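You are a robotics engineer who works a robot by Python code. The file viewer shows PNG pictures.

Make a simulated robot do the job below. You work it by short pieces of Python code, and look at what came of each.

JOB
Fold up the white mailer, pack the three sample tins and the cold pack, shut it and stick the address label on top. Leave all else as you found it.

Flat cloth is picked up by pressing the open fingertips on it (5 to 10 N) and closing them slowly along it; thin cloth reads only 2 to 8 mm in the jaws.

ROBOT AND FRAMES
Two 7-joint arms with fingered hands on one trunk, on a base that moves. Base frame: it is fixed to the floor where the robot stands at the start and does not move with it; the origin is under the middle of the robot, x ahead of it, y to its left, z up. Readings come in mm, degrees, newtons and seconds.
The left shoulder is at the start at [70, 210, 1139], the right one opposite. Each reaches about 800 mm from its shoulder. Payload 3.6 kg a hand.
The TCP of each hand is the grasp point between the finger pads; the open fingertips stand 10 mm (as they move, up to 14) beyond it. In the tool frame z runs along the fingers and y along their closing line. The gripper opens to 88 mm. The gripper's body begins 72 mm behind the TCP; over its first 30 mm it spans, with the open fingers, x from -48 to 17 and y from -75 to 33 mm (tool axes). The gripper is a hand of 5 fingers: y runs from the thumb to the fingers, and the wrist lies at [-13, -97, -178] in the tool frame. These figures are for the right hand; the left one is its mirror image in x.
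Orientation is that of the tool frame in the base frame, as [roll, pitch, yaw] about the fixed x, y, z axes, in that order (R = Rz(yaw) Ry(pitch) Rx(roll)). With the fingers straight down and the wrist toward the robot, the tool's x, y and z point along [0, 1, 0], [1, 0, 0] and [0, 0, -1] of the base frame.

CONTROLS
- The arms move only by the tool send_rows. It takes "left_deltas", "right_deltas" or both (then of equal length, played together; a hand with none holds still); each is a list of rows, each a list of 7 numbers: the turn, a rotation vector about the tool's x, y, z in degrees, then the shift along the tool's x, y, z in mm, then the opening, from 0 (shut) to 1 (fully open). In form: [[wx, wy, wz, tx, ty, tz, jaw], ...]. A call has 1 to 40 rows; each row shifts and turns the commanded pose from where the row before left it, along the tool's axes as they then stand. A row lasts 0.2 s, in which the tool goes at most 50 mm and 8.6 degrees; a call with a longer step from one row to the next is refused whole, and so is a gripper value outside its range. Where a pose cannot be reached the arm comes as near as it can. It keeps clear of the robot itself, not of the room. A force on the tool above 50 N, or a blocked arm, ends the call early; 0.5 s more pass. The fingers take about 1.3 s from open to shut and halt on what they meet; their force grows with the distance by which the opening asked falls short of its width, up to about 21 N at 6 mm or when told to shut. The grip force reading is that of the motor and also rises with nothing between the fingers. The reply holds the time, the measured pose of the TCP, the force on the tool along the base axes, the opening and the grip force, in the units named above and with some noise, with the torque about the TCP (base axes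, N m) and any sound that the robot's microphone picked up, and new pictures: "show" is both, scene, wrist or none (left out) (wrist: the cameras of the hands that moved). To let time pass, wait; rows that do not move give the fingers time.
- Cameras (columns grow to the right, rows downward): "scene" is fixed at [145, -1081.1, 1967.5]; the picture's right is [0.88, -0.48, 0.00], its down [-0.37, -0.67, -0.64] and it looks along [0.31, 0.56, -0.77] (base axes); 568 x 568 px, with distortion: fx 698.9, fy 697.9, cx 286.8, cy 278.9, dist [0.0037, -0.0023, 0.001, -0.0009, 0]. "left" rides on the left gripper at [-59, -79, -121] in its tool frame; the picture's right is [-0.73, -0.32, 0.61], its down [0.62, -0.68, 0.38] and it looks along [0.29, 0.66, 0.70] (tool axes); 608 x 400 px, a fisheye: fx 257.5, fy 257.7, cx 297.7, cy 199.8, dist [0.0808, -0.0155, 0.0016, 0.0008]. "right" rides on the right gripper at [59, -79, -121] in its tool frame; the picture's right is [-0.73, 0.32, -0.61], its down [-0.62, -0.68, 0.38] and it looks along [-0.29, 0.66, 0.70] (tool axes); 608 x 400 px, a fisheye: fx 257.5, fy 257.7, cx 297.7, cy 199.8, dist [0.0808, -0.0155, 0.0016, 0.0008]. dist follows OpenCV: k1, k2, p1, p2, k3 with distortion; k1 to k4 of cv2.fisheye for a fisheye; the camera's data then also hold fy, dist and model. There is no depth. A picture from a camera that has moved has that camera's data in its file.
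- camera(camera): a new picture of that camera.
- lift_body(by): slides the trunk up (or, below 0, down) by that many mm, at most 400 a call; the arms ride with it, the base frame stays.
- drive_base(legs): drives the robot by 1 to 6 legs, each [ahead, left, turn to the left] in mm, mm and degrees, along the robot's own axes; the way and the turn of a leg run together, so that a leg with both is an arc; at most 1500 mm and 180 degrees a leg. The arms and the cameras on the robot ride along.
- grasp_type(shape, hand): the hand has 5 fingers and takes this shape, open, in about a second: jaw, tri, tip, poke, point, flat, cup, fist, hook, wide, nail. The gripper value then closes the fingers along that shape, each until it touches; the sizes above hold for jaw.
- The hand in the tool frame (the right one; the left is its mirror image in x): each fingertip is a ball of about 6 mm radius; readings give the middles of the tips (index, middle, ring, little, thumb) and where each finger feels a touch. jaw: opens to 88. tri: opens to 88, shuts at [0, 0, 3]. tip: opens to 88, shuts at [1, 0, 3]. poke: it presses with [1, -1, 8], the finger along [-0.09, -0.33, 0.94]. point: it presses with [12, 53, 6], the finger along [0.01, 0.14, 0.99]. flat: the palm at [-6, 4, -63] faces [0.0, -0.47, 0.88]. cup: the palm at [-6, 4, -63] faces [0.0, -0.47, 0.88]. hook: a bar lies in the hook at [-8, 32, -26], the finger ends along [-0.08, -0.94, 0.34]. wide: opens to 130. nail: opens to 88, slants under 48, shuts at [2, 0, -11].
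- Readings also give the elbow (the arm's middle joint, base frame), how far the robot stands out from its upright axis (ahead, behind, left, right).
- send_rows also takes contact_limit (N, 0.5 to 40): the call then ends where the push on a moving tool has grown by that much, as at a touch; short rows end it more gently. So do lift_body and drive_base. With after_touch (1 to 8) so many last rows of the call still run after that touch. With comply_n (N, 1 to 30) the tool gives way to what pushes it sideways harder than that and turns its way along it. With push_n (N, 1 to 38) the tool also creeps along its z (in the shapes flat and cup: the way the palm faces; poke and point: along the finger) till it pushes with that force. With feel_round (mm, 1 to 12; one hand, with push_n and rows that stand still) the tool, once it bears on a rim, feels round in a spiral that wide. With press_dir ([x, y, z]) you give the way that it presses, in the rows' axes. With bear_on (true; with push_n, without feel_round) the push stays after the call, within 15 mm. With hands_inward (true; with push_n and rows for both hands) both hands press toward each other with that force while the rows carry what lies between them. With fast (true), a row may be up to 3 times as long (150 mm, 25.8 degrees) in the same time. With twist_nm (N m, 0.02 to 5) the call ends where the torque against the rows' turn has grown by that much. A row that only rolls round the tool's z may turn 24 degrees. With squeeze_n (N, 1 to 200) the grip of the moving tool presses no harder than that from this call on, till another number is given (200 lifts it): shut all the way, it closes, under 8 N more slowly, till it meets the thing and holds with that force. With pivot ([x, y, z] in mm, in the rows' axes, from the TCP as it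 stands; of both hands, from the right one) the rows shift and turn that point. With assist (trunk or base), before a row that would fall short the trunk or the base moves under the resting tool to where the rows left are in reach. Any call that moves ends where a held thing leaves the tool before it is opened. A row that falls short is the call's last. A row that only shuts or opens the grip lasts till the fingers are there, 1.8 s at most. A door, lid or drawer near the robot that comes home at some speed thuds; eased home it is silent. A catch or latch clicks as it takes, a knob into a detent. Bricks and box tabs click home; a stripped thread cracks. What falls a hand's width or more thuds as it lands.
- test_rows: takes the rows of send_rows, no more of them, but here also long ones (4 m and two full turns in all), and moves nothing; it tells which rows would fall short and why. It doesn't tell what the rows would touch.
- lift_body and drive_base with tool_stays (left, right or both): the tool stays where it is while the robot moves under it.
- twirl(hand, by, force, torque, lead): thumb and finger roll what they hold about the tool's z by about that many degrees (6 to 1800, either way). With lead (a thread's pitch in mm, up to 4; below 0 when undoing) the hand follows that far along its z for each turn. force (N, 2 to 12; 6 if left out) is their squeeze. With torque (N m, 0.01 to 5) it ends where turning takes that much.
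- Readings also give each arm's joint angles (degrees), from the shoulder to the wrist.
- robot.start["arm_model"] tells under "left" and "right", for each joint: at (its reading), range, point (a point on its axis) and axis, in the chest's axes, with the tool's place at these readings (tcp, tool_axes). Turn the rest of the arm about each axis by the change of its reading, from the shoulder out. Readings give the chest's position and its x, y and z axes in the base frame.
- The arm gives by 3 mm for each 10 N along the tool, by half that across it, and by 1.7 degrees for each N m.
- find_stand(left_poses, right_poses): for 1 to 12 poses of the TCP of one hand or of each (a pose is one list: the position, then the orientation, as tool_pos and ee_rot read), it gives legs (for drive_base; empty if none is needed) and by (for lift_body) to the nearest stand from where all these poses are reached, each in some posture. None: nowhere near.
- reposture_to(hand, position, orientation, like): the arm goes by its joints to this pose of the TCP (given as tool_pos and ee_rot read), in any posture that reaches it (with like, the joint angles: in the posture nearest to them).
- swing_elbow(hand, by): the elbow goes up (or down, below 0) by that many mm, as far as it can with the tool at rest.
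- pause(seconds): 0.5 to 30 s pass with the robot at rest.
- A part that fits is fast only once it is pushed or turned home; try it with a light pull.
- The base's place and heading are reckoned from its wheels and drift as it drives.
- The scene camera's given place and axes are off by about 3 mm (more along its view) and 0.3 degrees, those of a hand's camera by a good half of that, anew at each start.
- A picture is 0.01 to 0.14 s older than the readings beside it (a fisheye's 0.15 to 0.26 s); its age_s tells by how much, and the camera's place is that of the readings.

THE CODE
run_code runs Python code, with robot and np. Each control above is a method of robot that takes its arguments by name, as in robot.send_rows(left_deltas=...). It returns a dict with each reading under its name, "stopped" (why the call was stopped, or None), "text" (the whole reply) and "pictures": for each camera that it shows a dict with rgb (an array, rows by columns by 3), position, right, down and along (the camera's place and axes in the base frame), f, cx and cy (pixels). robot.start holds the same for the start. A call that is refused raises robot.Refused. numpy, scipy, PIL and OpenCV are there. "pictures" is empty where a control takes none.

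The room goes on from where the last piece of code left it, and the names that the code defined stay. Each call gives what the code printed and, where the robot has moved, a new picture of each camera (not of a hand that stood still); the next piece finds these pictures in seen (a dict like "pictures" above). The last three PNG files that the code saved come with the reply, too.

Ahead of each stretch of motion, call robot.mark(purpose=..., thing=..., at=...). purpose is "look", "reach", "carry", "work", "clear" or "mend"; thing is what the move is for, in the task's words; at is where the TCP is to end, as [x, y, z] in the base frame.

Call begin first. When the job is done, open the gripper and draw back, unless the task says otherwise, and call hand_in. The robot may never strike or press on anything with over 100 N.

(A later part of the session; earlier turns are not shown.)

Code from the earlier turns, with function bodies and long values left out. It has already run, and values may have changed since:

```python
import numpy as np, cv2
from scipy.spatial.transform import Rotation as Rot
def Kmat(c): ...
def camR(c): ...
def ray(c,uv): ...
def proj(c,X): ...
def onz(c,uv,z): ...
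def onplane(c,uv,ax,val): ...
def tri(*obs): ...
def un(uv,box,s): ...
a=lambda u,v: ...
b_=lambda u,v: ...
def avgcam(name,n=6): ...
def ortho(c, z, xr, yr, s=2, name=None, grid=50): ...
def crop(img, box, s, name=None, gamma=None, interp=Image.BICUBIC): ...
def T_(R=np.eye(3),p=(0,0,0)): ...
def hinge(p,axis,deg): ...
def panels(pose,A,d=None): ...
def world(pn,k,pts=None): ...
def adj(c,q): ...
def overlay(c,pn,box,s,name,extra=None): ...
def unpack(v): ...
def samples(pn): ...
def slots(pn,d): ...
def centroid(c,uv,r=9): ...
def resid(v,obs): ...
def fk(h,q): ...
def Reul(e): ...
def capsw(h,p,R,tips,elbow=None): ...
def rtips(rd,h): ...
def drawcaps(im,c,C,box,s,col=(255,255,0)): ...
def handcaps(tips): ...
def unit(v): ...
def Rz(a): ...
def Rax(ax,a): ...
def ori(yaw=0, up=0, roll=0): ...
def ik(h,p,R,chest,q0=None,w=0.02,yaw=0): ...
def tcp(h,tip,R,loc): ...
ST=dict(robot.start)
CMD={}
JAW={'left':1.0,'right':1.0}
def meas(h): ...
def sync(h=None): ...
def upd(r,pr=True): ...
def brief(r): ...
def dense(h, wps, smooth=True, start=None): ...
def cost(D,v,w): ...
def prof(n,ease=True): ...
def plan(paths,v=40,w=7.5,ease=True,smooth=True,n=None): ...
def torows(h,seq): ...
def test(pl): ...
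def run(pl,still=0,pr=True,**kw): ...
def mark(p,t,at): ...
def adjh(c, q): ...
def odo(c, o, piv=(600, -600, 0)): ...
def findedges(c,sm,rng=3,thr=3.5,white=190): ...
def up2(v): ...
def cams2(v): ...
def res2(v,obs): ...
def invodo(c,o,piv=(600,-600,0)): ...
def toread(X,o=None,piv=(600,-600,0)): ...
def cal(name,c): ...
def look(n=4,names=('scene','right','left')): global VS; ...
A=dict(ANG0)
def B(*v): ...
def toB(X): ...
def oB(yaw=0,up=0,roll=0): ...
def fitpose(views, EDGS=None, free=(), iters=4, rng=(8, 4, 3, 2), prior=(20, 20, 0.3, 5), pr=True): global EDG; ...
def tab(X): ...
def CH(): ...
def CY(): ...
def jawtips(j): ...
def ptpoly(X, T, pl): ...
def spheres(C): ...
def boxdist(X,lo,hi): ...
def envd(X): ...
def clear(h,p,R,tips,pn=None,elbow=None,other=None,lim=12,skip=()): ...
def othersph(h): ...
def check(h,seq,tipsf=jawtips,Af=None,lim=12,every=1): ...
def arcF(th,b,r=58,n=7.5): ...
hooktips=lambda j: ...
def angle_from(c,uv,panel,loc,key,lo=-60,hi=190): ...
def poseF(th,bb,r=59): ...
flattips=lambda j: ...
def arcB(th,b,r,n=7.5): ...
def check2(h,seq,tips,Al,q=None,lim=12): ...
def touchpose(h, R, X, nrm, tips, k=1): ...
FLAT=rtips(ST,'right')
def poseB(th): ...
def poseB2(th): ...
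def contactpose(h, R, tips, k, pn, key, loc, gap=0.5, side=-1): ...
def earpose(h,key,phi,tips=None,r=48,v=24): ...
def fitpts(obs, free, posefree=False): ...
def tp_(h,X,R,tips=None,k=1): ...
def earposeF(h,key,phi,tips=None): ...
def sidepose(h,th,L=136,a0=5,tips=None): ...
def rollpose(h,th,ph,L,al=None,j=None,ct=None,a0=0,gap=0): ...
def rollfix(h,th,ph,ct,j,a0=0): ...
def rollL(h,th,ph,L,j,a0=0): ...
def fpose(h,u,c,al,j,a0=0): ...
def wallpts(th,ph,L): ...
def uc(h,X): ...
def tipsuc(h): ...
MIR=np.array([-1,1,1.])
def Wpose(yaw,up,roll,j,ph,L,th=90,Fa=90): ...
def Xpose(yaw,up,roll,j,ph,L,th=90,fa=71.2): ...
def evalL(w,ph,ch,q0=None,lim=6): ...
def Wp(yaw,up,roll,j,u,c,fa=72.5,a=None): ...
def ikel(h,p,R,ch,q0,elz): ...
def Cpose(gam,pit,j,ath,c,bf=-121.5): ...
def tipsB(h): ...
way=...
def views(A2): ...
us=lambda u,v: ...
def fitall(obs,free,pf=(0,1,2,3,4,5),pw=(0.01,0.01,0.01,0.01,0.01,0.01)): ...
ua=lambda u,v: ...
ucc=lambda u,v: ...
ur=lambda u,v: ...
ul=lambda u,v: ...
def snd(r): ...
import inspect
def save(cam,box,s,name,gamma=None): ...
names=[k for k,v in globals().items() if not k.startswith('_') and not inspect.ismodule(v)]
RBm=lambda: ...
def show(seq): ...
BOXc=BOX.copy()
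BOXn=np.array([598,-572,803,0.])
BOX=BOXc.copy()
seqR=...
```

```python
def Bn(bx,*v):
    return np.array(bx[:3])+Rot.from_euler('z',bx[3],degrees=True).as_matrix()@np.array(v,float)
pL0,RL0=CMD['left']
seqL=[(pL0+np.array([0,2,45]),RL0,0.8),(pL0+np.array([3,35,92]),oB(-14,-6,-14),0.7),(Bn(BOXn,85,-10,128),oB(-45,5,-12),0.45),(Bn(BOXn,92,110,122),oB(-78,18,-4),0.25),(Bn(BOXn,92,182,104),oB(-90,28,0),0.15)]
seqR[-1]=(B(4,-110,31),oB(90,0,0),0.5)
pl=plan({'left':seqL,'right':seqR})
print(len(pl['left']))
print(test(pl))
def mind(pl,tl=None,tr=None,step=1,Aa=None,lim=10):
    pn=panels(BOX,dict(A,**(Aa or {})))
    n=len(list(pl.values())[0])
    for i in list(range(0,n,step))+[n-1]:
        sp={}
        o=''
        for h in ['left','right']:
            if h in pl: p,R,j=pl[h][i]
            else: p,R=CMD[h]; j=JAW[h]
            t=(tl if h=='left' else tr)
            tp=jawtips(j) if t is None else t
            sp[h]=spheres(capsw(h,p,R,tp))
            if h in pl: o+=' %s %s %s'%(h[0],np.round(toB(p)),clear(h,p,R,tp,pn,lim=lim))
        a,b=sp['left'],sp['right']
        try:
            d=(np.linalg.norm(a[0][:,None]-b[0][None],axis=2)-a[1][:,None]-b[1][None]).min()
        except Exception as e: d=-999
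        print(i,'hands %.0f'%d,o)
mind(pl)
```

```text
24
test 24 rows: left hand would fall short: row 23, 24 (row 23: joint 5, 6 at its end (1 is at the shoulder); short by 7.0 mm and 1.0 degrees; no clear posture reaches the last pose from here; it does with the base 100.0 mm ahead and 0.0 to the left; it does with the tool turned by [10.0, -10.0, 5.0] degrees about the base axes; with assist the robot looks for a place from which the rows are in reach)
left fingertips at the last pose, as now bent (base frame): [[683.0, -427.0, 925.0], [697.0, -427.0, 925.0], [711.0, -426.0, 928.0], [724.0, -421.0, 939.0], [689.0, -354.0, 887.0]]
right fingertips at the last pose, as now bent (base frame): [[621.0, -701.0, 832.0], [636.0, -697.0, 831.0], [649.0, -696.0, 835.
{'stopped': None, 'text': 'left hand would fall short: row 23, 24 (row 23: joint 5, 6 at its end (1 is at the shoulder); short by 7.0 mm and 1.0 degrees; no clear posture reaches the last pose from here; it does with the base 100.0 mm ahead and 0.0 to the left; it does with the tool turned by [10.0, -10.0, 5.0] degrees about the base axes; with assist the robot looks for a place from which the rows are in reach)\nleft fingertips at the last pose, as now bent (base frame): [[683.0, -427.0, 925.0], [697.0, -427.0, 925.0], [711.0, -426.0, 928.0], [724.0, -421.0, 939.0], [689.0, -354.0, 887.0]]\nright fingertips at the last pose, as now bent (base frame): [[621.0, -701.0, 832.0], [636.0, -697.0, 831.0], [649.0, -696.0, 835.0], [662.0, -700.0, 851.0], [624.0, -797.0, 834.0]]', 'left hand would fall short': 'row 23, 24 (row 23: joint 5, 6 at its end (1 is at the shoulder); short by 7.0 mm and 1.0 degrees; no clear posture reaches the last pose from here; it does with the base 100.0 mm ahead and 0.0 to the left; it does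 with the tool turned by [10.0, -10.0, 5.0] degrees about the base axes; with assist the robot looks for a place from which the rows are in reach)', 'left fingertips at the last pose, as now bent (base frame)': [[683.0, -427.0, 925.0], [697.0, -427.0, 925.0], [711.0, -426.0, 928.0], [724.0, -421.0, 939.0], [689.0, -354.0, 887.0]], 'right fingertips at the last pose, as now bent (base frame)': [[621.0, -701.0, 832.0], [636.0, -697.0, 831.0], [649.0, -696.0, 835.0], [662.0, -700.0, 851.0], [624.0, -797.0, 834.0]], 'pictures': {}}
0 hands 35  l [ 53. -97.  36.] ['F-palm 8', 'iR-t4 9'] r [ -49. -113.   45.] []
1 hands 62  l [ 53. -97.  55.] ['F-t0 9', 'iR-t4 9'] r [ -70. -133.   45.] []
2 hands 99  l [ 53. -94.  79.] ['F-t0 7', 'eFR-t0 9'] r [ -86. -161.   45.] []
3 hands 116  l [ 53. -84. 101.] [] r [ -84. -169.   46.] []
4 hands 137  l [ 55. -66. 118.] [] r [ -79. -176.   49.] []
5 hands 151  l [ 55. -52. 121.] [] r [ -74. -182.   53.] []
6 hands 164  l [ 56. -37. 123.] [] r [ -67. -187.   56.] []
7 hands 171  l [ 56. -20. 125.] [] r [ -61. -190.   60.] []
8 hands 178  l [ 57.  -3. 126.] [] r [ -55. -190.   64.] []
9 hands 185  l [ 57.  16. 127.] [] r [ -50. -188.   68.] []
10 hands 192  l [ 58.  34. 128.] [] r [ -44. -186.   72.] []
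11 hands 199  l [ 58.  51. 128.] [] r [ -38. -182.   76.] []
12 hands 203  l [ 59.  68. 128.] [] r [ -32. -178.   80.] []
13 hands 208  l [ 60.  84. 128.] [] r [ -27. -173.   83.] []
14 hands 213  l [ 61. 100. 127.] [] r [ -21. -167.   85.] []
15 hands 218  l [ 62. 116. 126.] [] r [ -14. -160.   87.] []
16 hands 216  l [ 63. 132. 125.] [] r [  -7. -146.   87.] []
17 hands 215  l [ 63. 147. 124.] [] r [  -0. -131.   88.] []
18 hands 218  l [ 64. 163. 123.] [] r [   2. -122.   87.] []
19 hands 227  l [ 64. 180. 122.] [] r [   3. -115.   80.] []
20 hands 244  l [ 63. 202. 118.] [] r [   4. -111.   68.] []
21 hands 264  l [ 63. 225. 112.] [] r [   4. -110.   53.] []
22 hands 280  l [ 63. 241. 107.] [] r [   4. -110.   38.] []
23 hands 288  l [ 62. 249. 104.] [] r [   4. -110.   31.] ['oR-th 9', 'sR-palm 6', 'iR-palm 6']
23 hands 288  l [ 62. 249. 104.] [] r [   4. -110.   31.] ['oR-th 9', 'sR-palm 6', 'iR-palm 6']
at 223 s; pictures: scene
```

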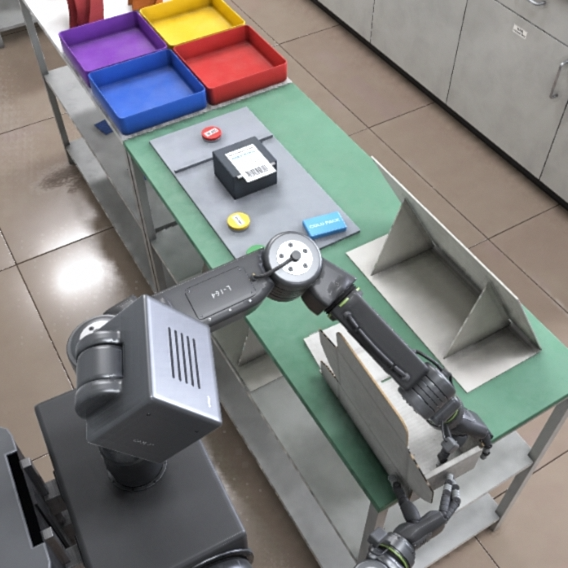

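```python
_test=test
def T(pl):
    r=_test(pl); return 'every row is in reach' in r['text']
print(CH(),CY())
o=ik('right',B(4,-110,28),oB(90,0,0),CH(),q0=np.array([63,44,-87,80,-15,48,74.]),yaw=CY()); print(o)
def evalstand(bx,ch,yaw=0):
    Rb=Rot.from_euler('z',bx[3],degrees=True).as_matrix()
    L_=[((91,168,32),(-90,30,0)),((30,70,32),(-70,30,0)),((-90,175,32),(-50,25,0)),((-20,70,32),(-100,25,0)),((0,338,12),(-90,5,0)),((0,338,12),(-70,5,0)),((0,200,60),(-90,45,0)),((0,123,92),(-90,45,0)),((0,110,22),(-90,0,0))]
    out=[]
    q=np.array([63,44,-87,80,-15,48,74.])*np.array([1,1,1,1,1,1,1])
    for v,o_ in L_:
        best=None
        for q0 in [np.array(ST['left_joint angles']),np.array([63,44,-87,80,-15,48,74.]),np.array([70,100,-71,100,113,-55,-22.])]:
            r_=ik('left',Bn(bx,*v),Rb@ori(*o_),ch,q0=q0,yaw=yaw)
            out.append(r_)
    return out
```

```text
[ 113.8 -672.  1137.5] -0.9167459153337127
(array([  81.5,   35.7, -101. ,   86.1,  -65.5,   47.3,  126.2]), np.float64(0.002917572406257517), np.float64(33.72282918289242), array([  438.9, -1043.2,  1093.4]))
at 223 s; pictures: none, as the robot has not moved
```

```python
def evalstand(bx,ch,yaw=0,pr=False):
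    Rb=Rot.from_euler('z',bx[3],degrees=True).as_matrix()
    L_=[((91,168,32),(-90,30,0)),((30,70,32),(-70,30,0)),((-90,175,32),(-50,25,0)),((-20,70,32),(-95,25,0)),((0,338,12),(-90,5,0)),((0,338,12),(-70,5,0)),((0,200,60),(-90,45,0)),((0,123,92),(-90,45,0)),((0,110,22),(-90,0,0))]
    q=np.array([63,44,-87,80,-15,48,74.]); s=''
    for v,o_ in L_:
        q1,e,m,el=ik('left',Bn(bx,*v),Rb@ori(*o_),np.array(ch,float),q0=q,yaw=yaw)
        s+=' %s%2.0f'%('!' if e>1 else ' ',m)
        if pr: print(v,o_,np.round(q1),round(e,1),round(m),np.round(el))
    q1,e,m,el=ik('right',Bn(bx,4,-110,22),Rb@ori(90,0,0),np.array(ch,float),q0=np.array([81,35,-101,86,-65,47,126.]),yaw=yaw)
    return s+' | R e%.0f m%.0f'%(e,m)+str(np.round(q1))+str(np.round(el))
print(robot.start['arm_model']['left']['range'],robot.start['arm_model']['left']['at'])
for cx_ in [112,170,220]:
    for cy_ in [-672,-600,-540,-480]:
        print(cx_,cy_,evalstand([598,-590,803,0],[cx_,cy_,1138]))
evalstand([598,-590,803,0],[170,-560,1138],pr=True)
```

```text
[[-66.0, 170.0], [-23.0, 147.0], [-147.0, 147.0], [2.0, 144.0], [-164.0, 164.0], [-81.0, 81.0], [-172.0, 172.0]] [69.56, 90.5, -60.71, 111.43, 79.36, -63.78, 23.53]
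112 -672  ! 0  49  23  26   5  19 ! 0  12  28 | R e0 m36[  80.   33. -100.   91.  -74.   45.  136.][  449. -1024.  1084.]
112 -600    8  49  16  34  14  28   9  23  33 | R e0 m33[ 78.  43. -98.  93. -70.  48. 127.][ 419. -998. 1084.]
112 -540   17  47  13  40  20  35  19  31  36 | R e0 m29[ 77.  50. -97.  92. -65.  52. 117.][ 393. -968. 1088.]
112 -480   23  41  12  46  26  40  27  39  33 | R e0 m25[ 78.  56. -97.  89. -60.  56. 108.][ 370. -929. 1094.]
170 -672    9  39  15  32   9  23   3  17  30 | R e0 m22[ 74.  39. -95. 106. -88.  45. 150.][  486. -1052.  1067.]
170 -600   19  35   7  39  18  32  16  29  35 | R e0 m34[ 75.  50. -97. 108. -80.  46. 138.][  450. -1026.  1080.]
170 -540   27  35   3  39  24  39  25  38  26 | R e0 m32[ 74.  58. -95. 107. -73.  49. 126.][ 417. -996. 1086.]
170 -480   33  20   3  41  29  33  34  40  17 | R e0 m28[ 74.  65. -94. 104. -67.  53. 114.][ 386. -957. 1093.]
220 -672   15  29   9  31  11  27   6  21  26 | R e0 m13[  60.   42.  -82.  117. -102.   54.  159.][  505. -1068.  1021.]
220 -600   25  25   1  28  20  37  19  34  24 | R e0 m25[ 69.  55. -92. 119. -90.  47. 147.][  474. -1046.  1066.]
220 -540   33  25 ! 0  28  27  29  30  30  17 | R e0 m25[ 70.  65. -93. 119. -81.  47. 133.][  437. -1015.  1083.]
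220 -480   40  27 ! 0  30  31  23  35  29  10 | R e0 m29[ 69.  73. -92. 115. -72.  50. 119.][ 400. -974. 1094.]
(91, 168, 32) (-90, 30, 0) [ 67.  47. -90.  74. -25.  57.  80.] 0.0 24 [ 450. -144. 1048.]
(30, 70, 32) (-70, 30, 0) [  72.   51. -105.  109.  -23.    6.   89.] 0.0 35 [ 440. -128. 1064.]
(-90, 175, 32) (-50, 25, 0) [ 36.  81. -82. 140. -15. -16.  70.] 0.0 4 [ 285.  -50. 1081.]
(-20, 70, 32) (-95, 25, 0) [ 65.  50. -92. 105. -49.  36. 103.] 0.0 39 [ 439. -135. 1043.]
(0, 338, 12) (-90, 5, 0) [ 71.  73. -94.  93. -51.  59.  91.] 0.0 22 [ 351.  -65. 1096.]
(0, 338, 12) (-70, 5, 0) [ 60.  79. -84. 102. -59.  44. 110.] 0.0 37 [ 316.  -54. 1097.]
(0, 200, 60) (-90, 45, 0) [ 54.  64. -83.  92. -12.  59.  67.] 0.0 22 [ 371.  -86. 1047.]
(0, 123, 92) (-90, 45, 0) [ 56.  59. -80. 102. -17.  46.  76.] 0.0 35 [ 391. -100. 1040.]
(0, 110, 22) (-90, 0, 0) [ 75.  47. -96. 108. -83.  45. 142.] 0.0 30 [ 459. -143. 1076.]
at 223 s; pictures: none, as the robot has not moved
```

```python
BOXn=np.array([600,-505,803,0.])
seqL=[(pL0+np.array([-1,3,45]),RL0,0.8),(pL0+np.array([2,36,94]),oB(-12,-6,-14),0.7),(np.array([683,-580,935.]),oB(-30,2,-12),0.5),(np.array([689,-440,932.]),oB(-48,10,-5),0.3),(np.array([692,-335,918.]),oB(-58,16,0),0.15)]
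pl=plan({'left':seqL,'right':seqR})
print(len(pl['left']))
ok=T(pl); print(ok)
mind(pl,step=2)
```

```text
24
test 24 rows: every row is in reach
left fingertips at the last pose, as now bent (base frame): [[707.0, -372.0, 929.0], [719.0, -364.0, 929.0], [730.0, -356.0, 932.0], [740.0, -347.0, 943.0], [670.0, -301.0, 906.0]]
right fingertips at the last pose, as now bent (base frame): [[621.0, -701.0, 832.0], [636.0, -697.0, 831.0], [649.0, -696.0, 835.0], [662.0, -700.0, 851.0], [624.0, -797.0, 834.0]]
True
0 hands 35  l [ 52. -97.  35.] ['F-palm 7', 'iR-t4 9'] r [ -49. -113.   45.] []
2 hands 97  l [ 51. -94.  72.] ['F-t0 7', 'eFR-t0 8'] r [ -86. -161.   45.] []
4 hands 124  l [ 53. -76. 111.] [] r [ -79. -176.   49.] []
6 hands 159  l [ 55. -39. 126.] [] r [ -67. -187.   56.] []
8 hands 188  l [ 57.   3. 130.] [] r [ -55. -190.   64.] []
10 hands 209  l [ 58.  46. 132.] [] r [ -44. -186.   72.] []
12 hands 229  l [ 59.  89. 132.] [] r [ -32. -178.   80.] []
14 hands 250  l [ 61. 132. 131.] [] r [ -21. -167.   85.] []
16 hands 263  l [ 62. 174. 130.] [] r [  -7. -146.   87.] []
18 hands 274  l [ 63. 217. 128.] [] r [   2. -122.   87.] []
20 hands 301  l [ 63. 260. 123.] [] r [   4. -111.   68.] []
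22 hands 334  l [ 64. 297. 116.] [] r [   4. -110.   38.] []
23 hands 341  l [ 64. 304. 115.] [] r [   4. -110.   31.] ['oR-th 9', 'sR-palm 6', 'iR-palm 6']
at 223 s; pictures: scene
```

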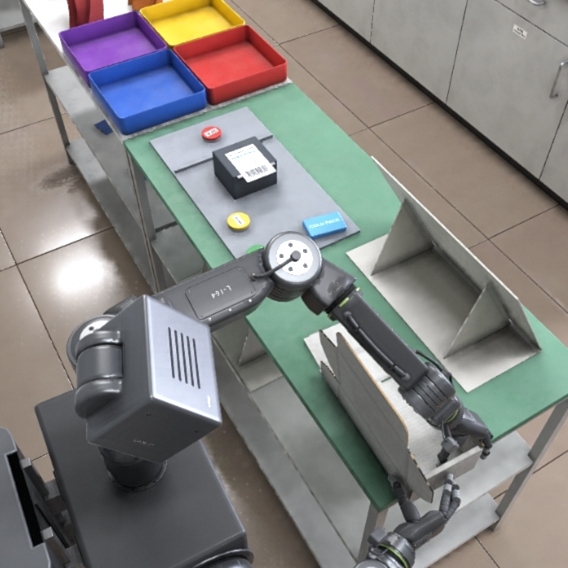

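```python
seqR[-1]=(B(4,-110,35),oB(90,0,0),0.5)
pl=plan({'left':seqL,'right':seqR})
mark('reach','right side wall of the white mailer',seqR[-1][0])
r=run(pl); snd(r)
look(3); views(A)
```

```text
t 228.7 stopped: None ["left joints allow a turn about the tool's z of: [30.0, -30.0]", "right joints allow a turn about the tool's z of: [30.0, -60.0]"]
  l [687.7, -337.1, 918.1] [164.1, -0.3, 31.2] F [1.0, 0.4, 0.0] T [0.03, 0.0, 0.03] op 14.4 0.1 q [ 77.  66. -85.  74. 137. -53. -71.]
  r [624.9, -745.6, 839.8] [-180.0, -0.1, 179.2] F [-0.4, 0.1, -1.2] T [0.0, -0.03, 0.0] op 43.6 0.1 q [  92.   34. -116.   87.  -52.   40.  121.]
   err left [-4.3 -2.1  0.1] 0.3 deg
   err right [-1.   2.3  1.8] 0.1 deg
[]
at 229 s; pictures: scene, right, left, a.png, b.png, c.png
```

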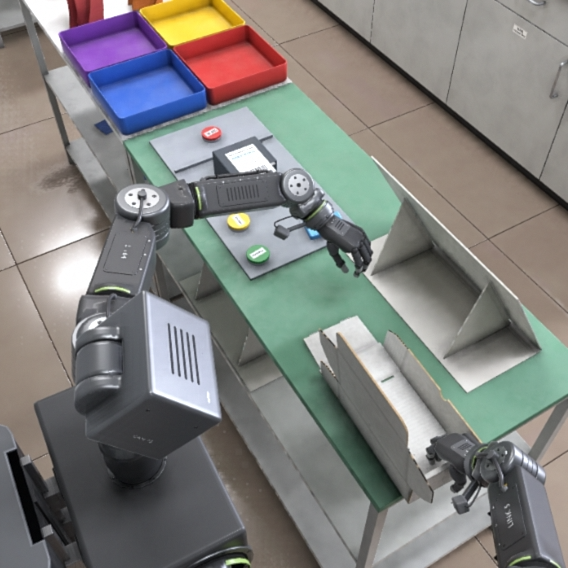

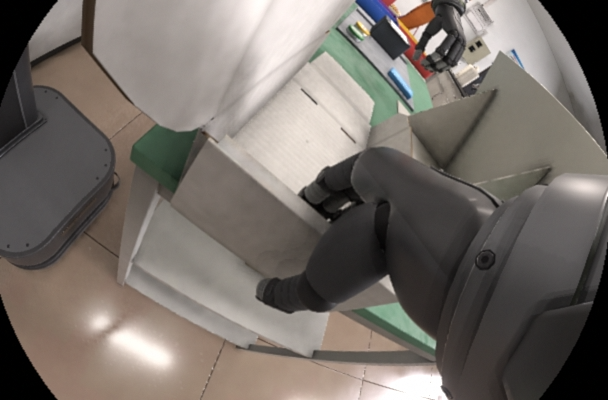

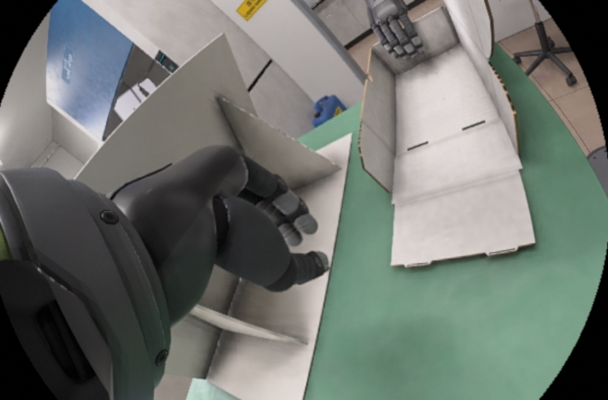

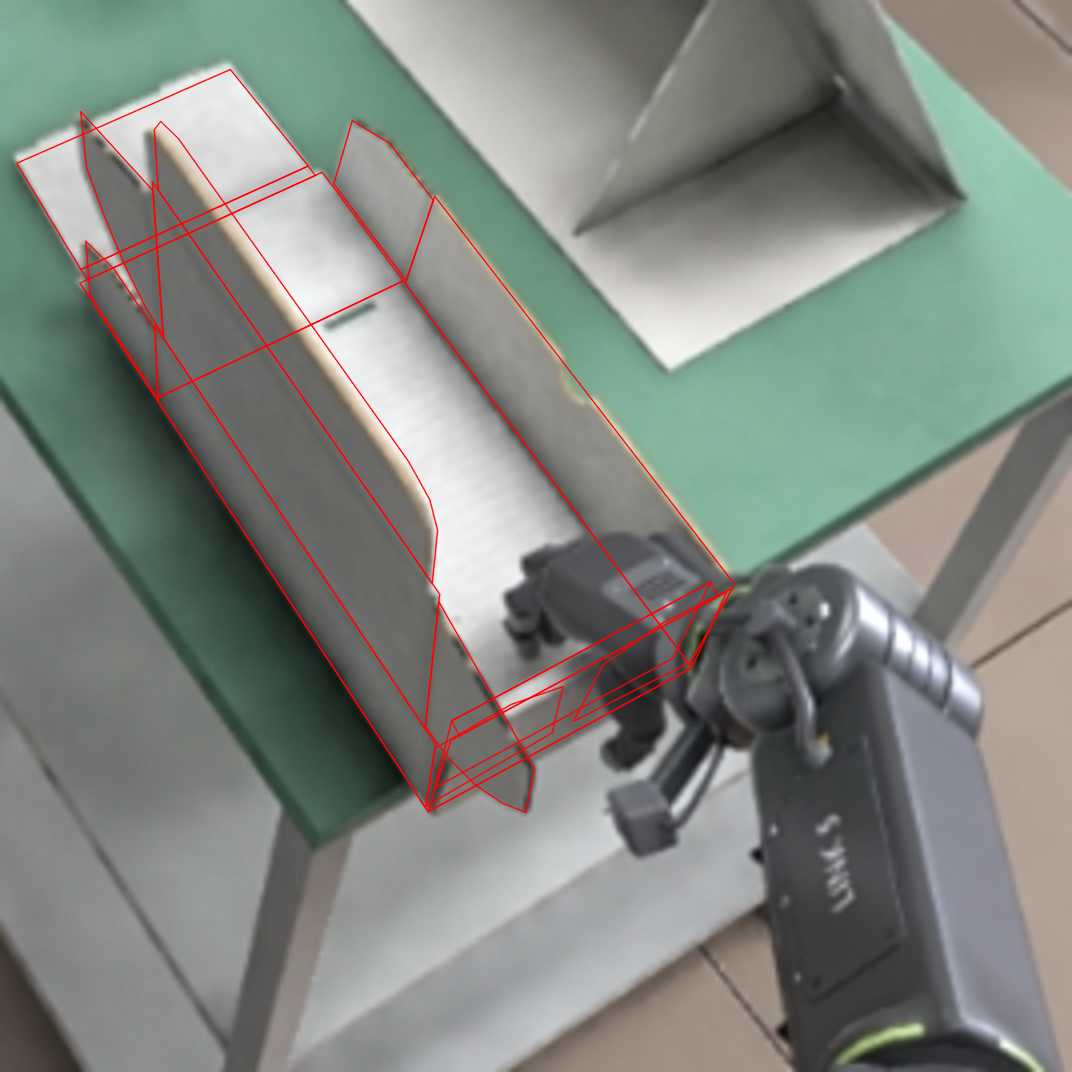

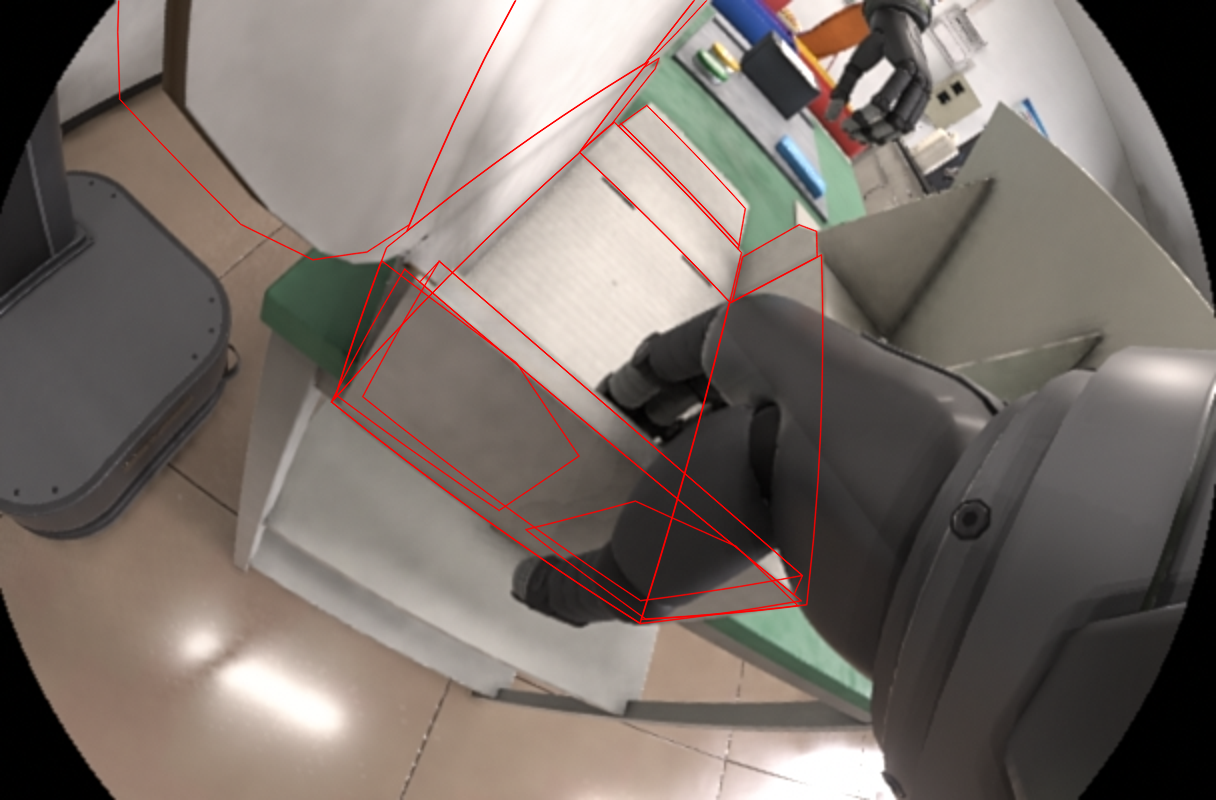

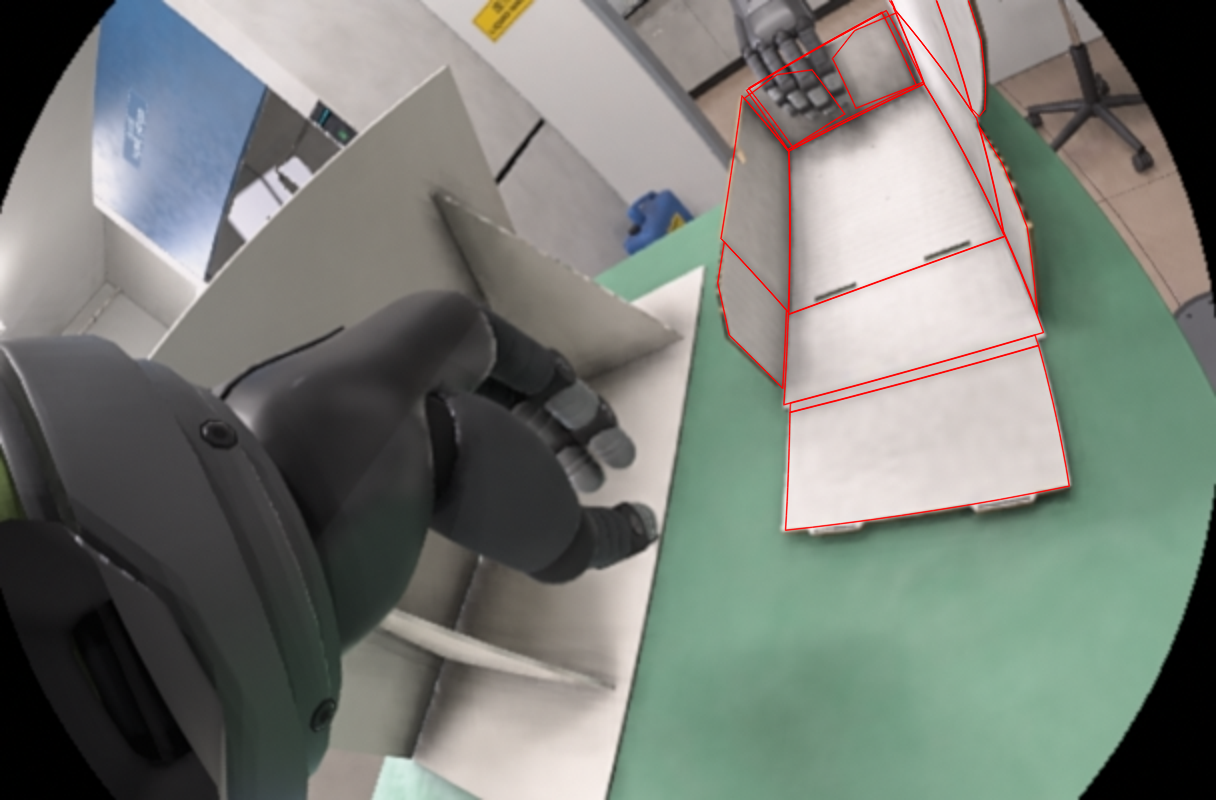

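```python
crop(VS['right']['rgb'],(155,115,315,275),7,'a.png')
crop(VS['left']['rgb'],(380,215,550,285),8,'b.png')
crop(VS['left']['rgb'],(355,0,475,90),10,'c.png')
print(tipsB('right'))
```

```text
[[  -2.7  -80.1   34.3]
 [  12.7  -79.9   33.9]
 [  26.   -78.1   35.3]
 [  39.1  -77.7   47.4]
 [   3.  -136.7   33.7]]
at 229 s; pictures: a.png, b.png, c.png
```

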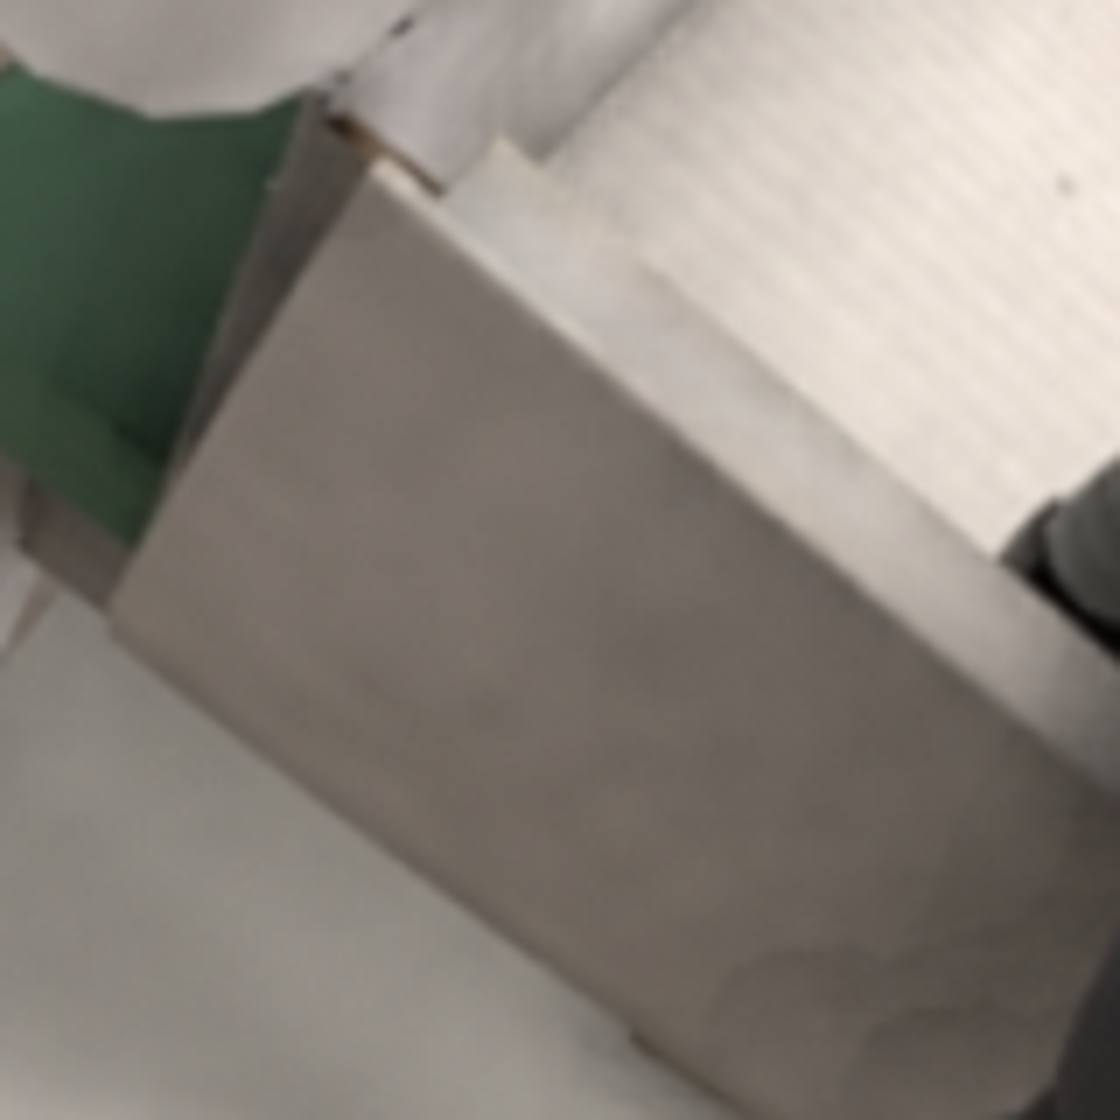

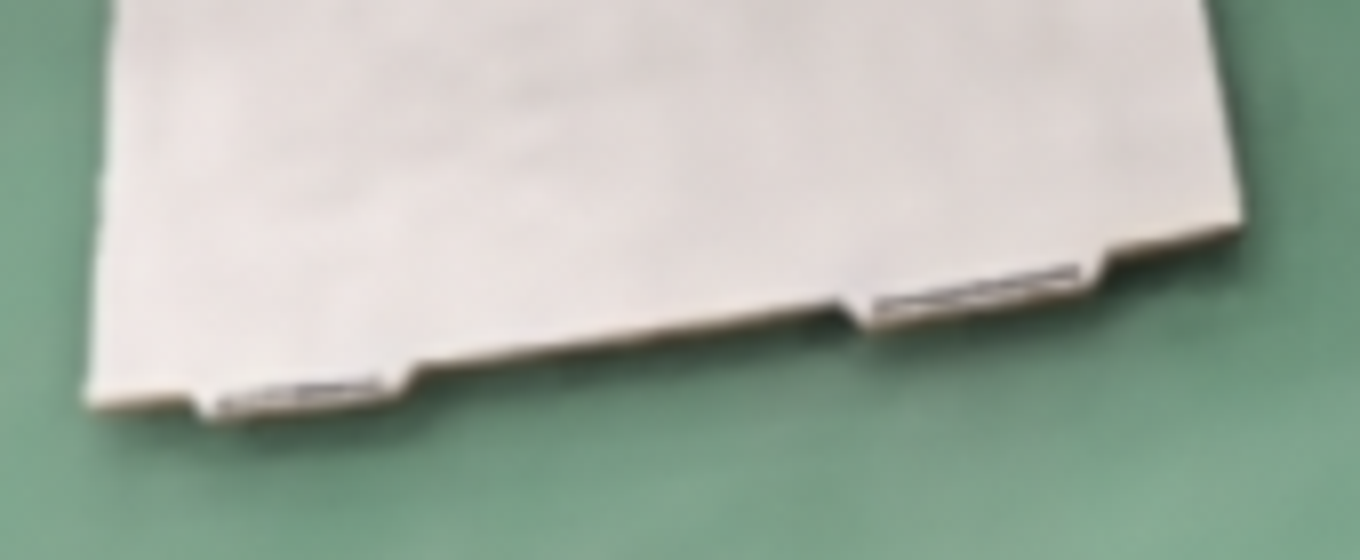

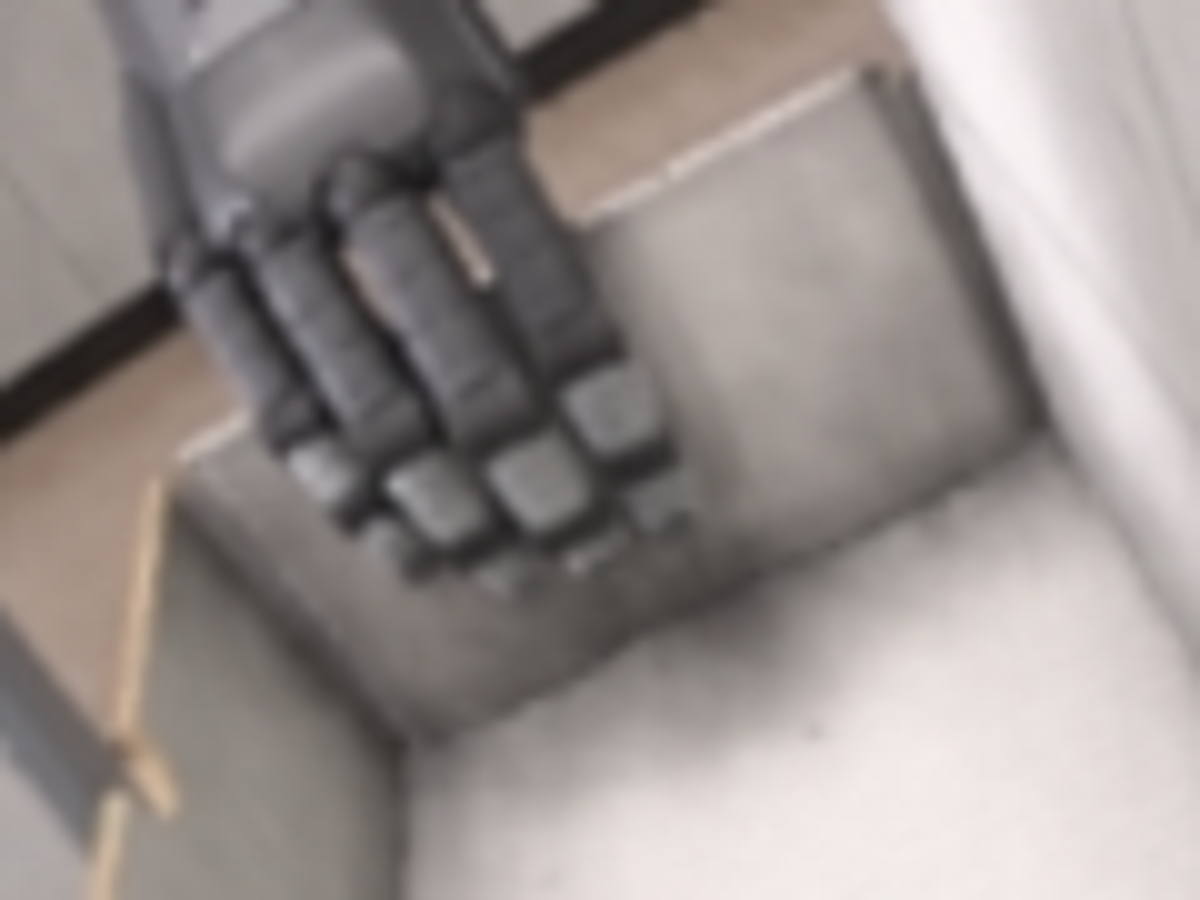

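```python
sync('right')
pT=B(4,-110,29)
pl=plan({'right':[(pT,oB(90,0,0),0.36)]},n=2)
pl['right']+= [(pT,oB(90,0,0),0.0)]
mark('work','right side wall of the white mailer',pT)
r=run(pl,still=3); print(snd(r)); print(r['text'])
print(tipsB('right'))
```

```text
t 231.7 stopped: None ['left_mean force: [-0.22, -0.21, 0.05]', 'right_mean force: [0.03, 0.1, -0.06]', 'right_touch: [[7.5, 1.7, 4.4], [-7.7, 1.1, 3.3], [-23.9, 0.2, -0.9], [-35.3, -0.3, -9.9], [0.8, -6.7, 2.1]]', "right joints allow a turn about the tool's z of: [30.0, -60.0]", 'heard: click, click']
  l [687.7, -337.1, 918.0] [164.0, -0.2, 31.1] F [0.5, -0.4, 0.0] T [0.0, -0.01, 0.0] op 14.4 0.1 q [ 77.  66. -85.  74. 137. -53. -71.]
  r [625.7, -749.1, 832.1] [180.0, -0.2, 178.8] F [0.1, -0.3, -0.4] T [0.04, 0.07, 0.01] op 2.1 20.9 q [  91.   34. -116.   86.  -52.   40.  120.]
   err right [-0.2 -1.2  0.1] 0.4 deg
['heard: click, click']
None
time_s: 231.7
left_tool_pos: [687.7, -337.1, 918.0]
left_ee_rot: [164.0, -0.2, 31.1]
left_force: [0.5, -0.4, 0.0]
left_mean force: [-0.22, -0.21, 0.05]
left_torque: [0.0, -0.01, 0.0]
left_opening: 14.4
left_finger_force: 0.1
left_shape: jaw
left_fingertips: [[-5.1, 13.1, 2.6], [9.4, 13.0, 3.2], [23.2, 13.1, -0.4], [36.7, 14.5, -9.8], [-0.6, -12.7, 2.4]]
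left_joint angles: [76.9, 66.4, -85.4, 74.1, 136.6, -53.2, -71.1]
left_elbow: [333.3, -196.3, 1109.7]
right_tool_pos: [625.7, -749.1, 832.1]
right_ee_rot: [180.0, -0.2, 178.8]
right_force: [0.1, -0.3, -0.4]
right_mean force: [0.03, 0.1, -0.06]
right_torque: [0.04, 0.07, 0.01]
right_opening: 2.1
right_finger_force: 20.9
right_shape: jaw
right_fingertips: [[6.1, 4.6, 3.8], [-8.6, 5.0, 3.4], [-23.2, 4.7, -1.4], [-35.5, 2.7, -9.4], [2.1, -10.9, 1.9]]
right_touch: [[7.5, 1.7, 4.4], [-7.7, 1.1, 3.3], [-23.9, 0.2, -0.9], [-35.3, -0.3, -9.9], [0.8, -6.7, 2.1]]
right_joint angles: [90.9, 33.6, -115.6, 86.3, -52.3, 39.7, 120.0]
right_elbow: [444.1, -1036.5, 1132.5]
right joints allow a turn about the tool's z of: [30.0, -60.0]
trunk travel left (down, up): [-675.0, 265.0]
robot x, y, heading: [107.6, -671.3, -0.6]
stands out: [626.0, 267.0, 551.0, 434.0]
chest position: [114.9, -671.0, 1141.1]
chest axes: [[0.9999, -0.016, -0.0031], [0.016, 0.9999, -0.0009], [0.0031, 0.0009, 1.0]]
heard: click, click
[[  -2.2 -106.5   25.3]
 [  12.5 -106.2   25.7]
 [  27.1 -106.6   30.4]
 [  39.4 -108.6   38.4]
 [   1.7 -122.    27.2]]
at 232 s; pictures: scene, right
```

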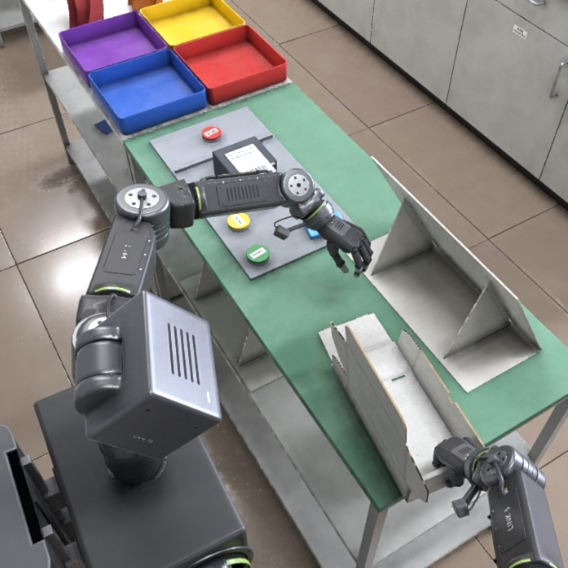

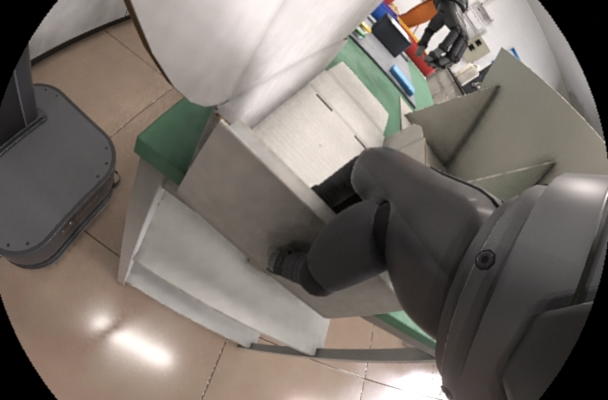

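```python
look(3)
A.update(sR=88,iR=92)
crop(VS['scene']['rgb'],(305,295,515,520),5,'a.png')
crop(VS['left']['rgb'],(310,0,590,300),4,'b.png')
crop(VS['right']['rgb'],(160,40,450,330),4,'c.png')
```

```text
at 232 s; pictures: a.png, b.png, c.png
```

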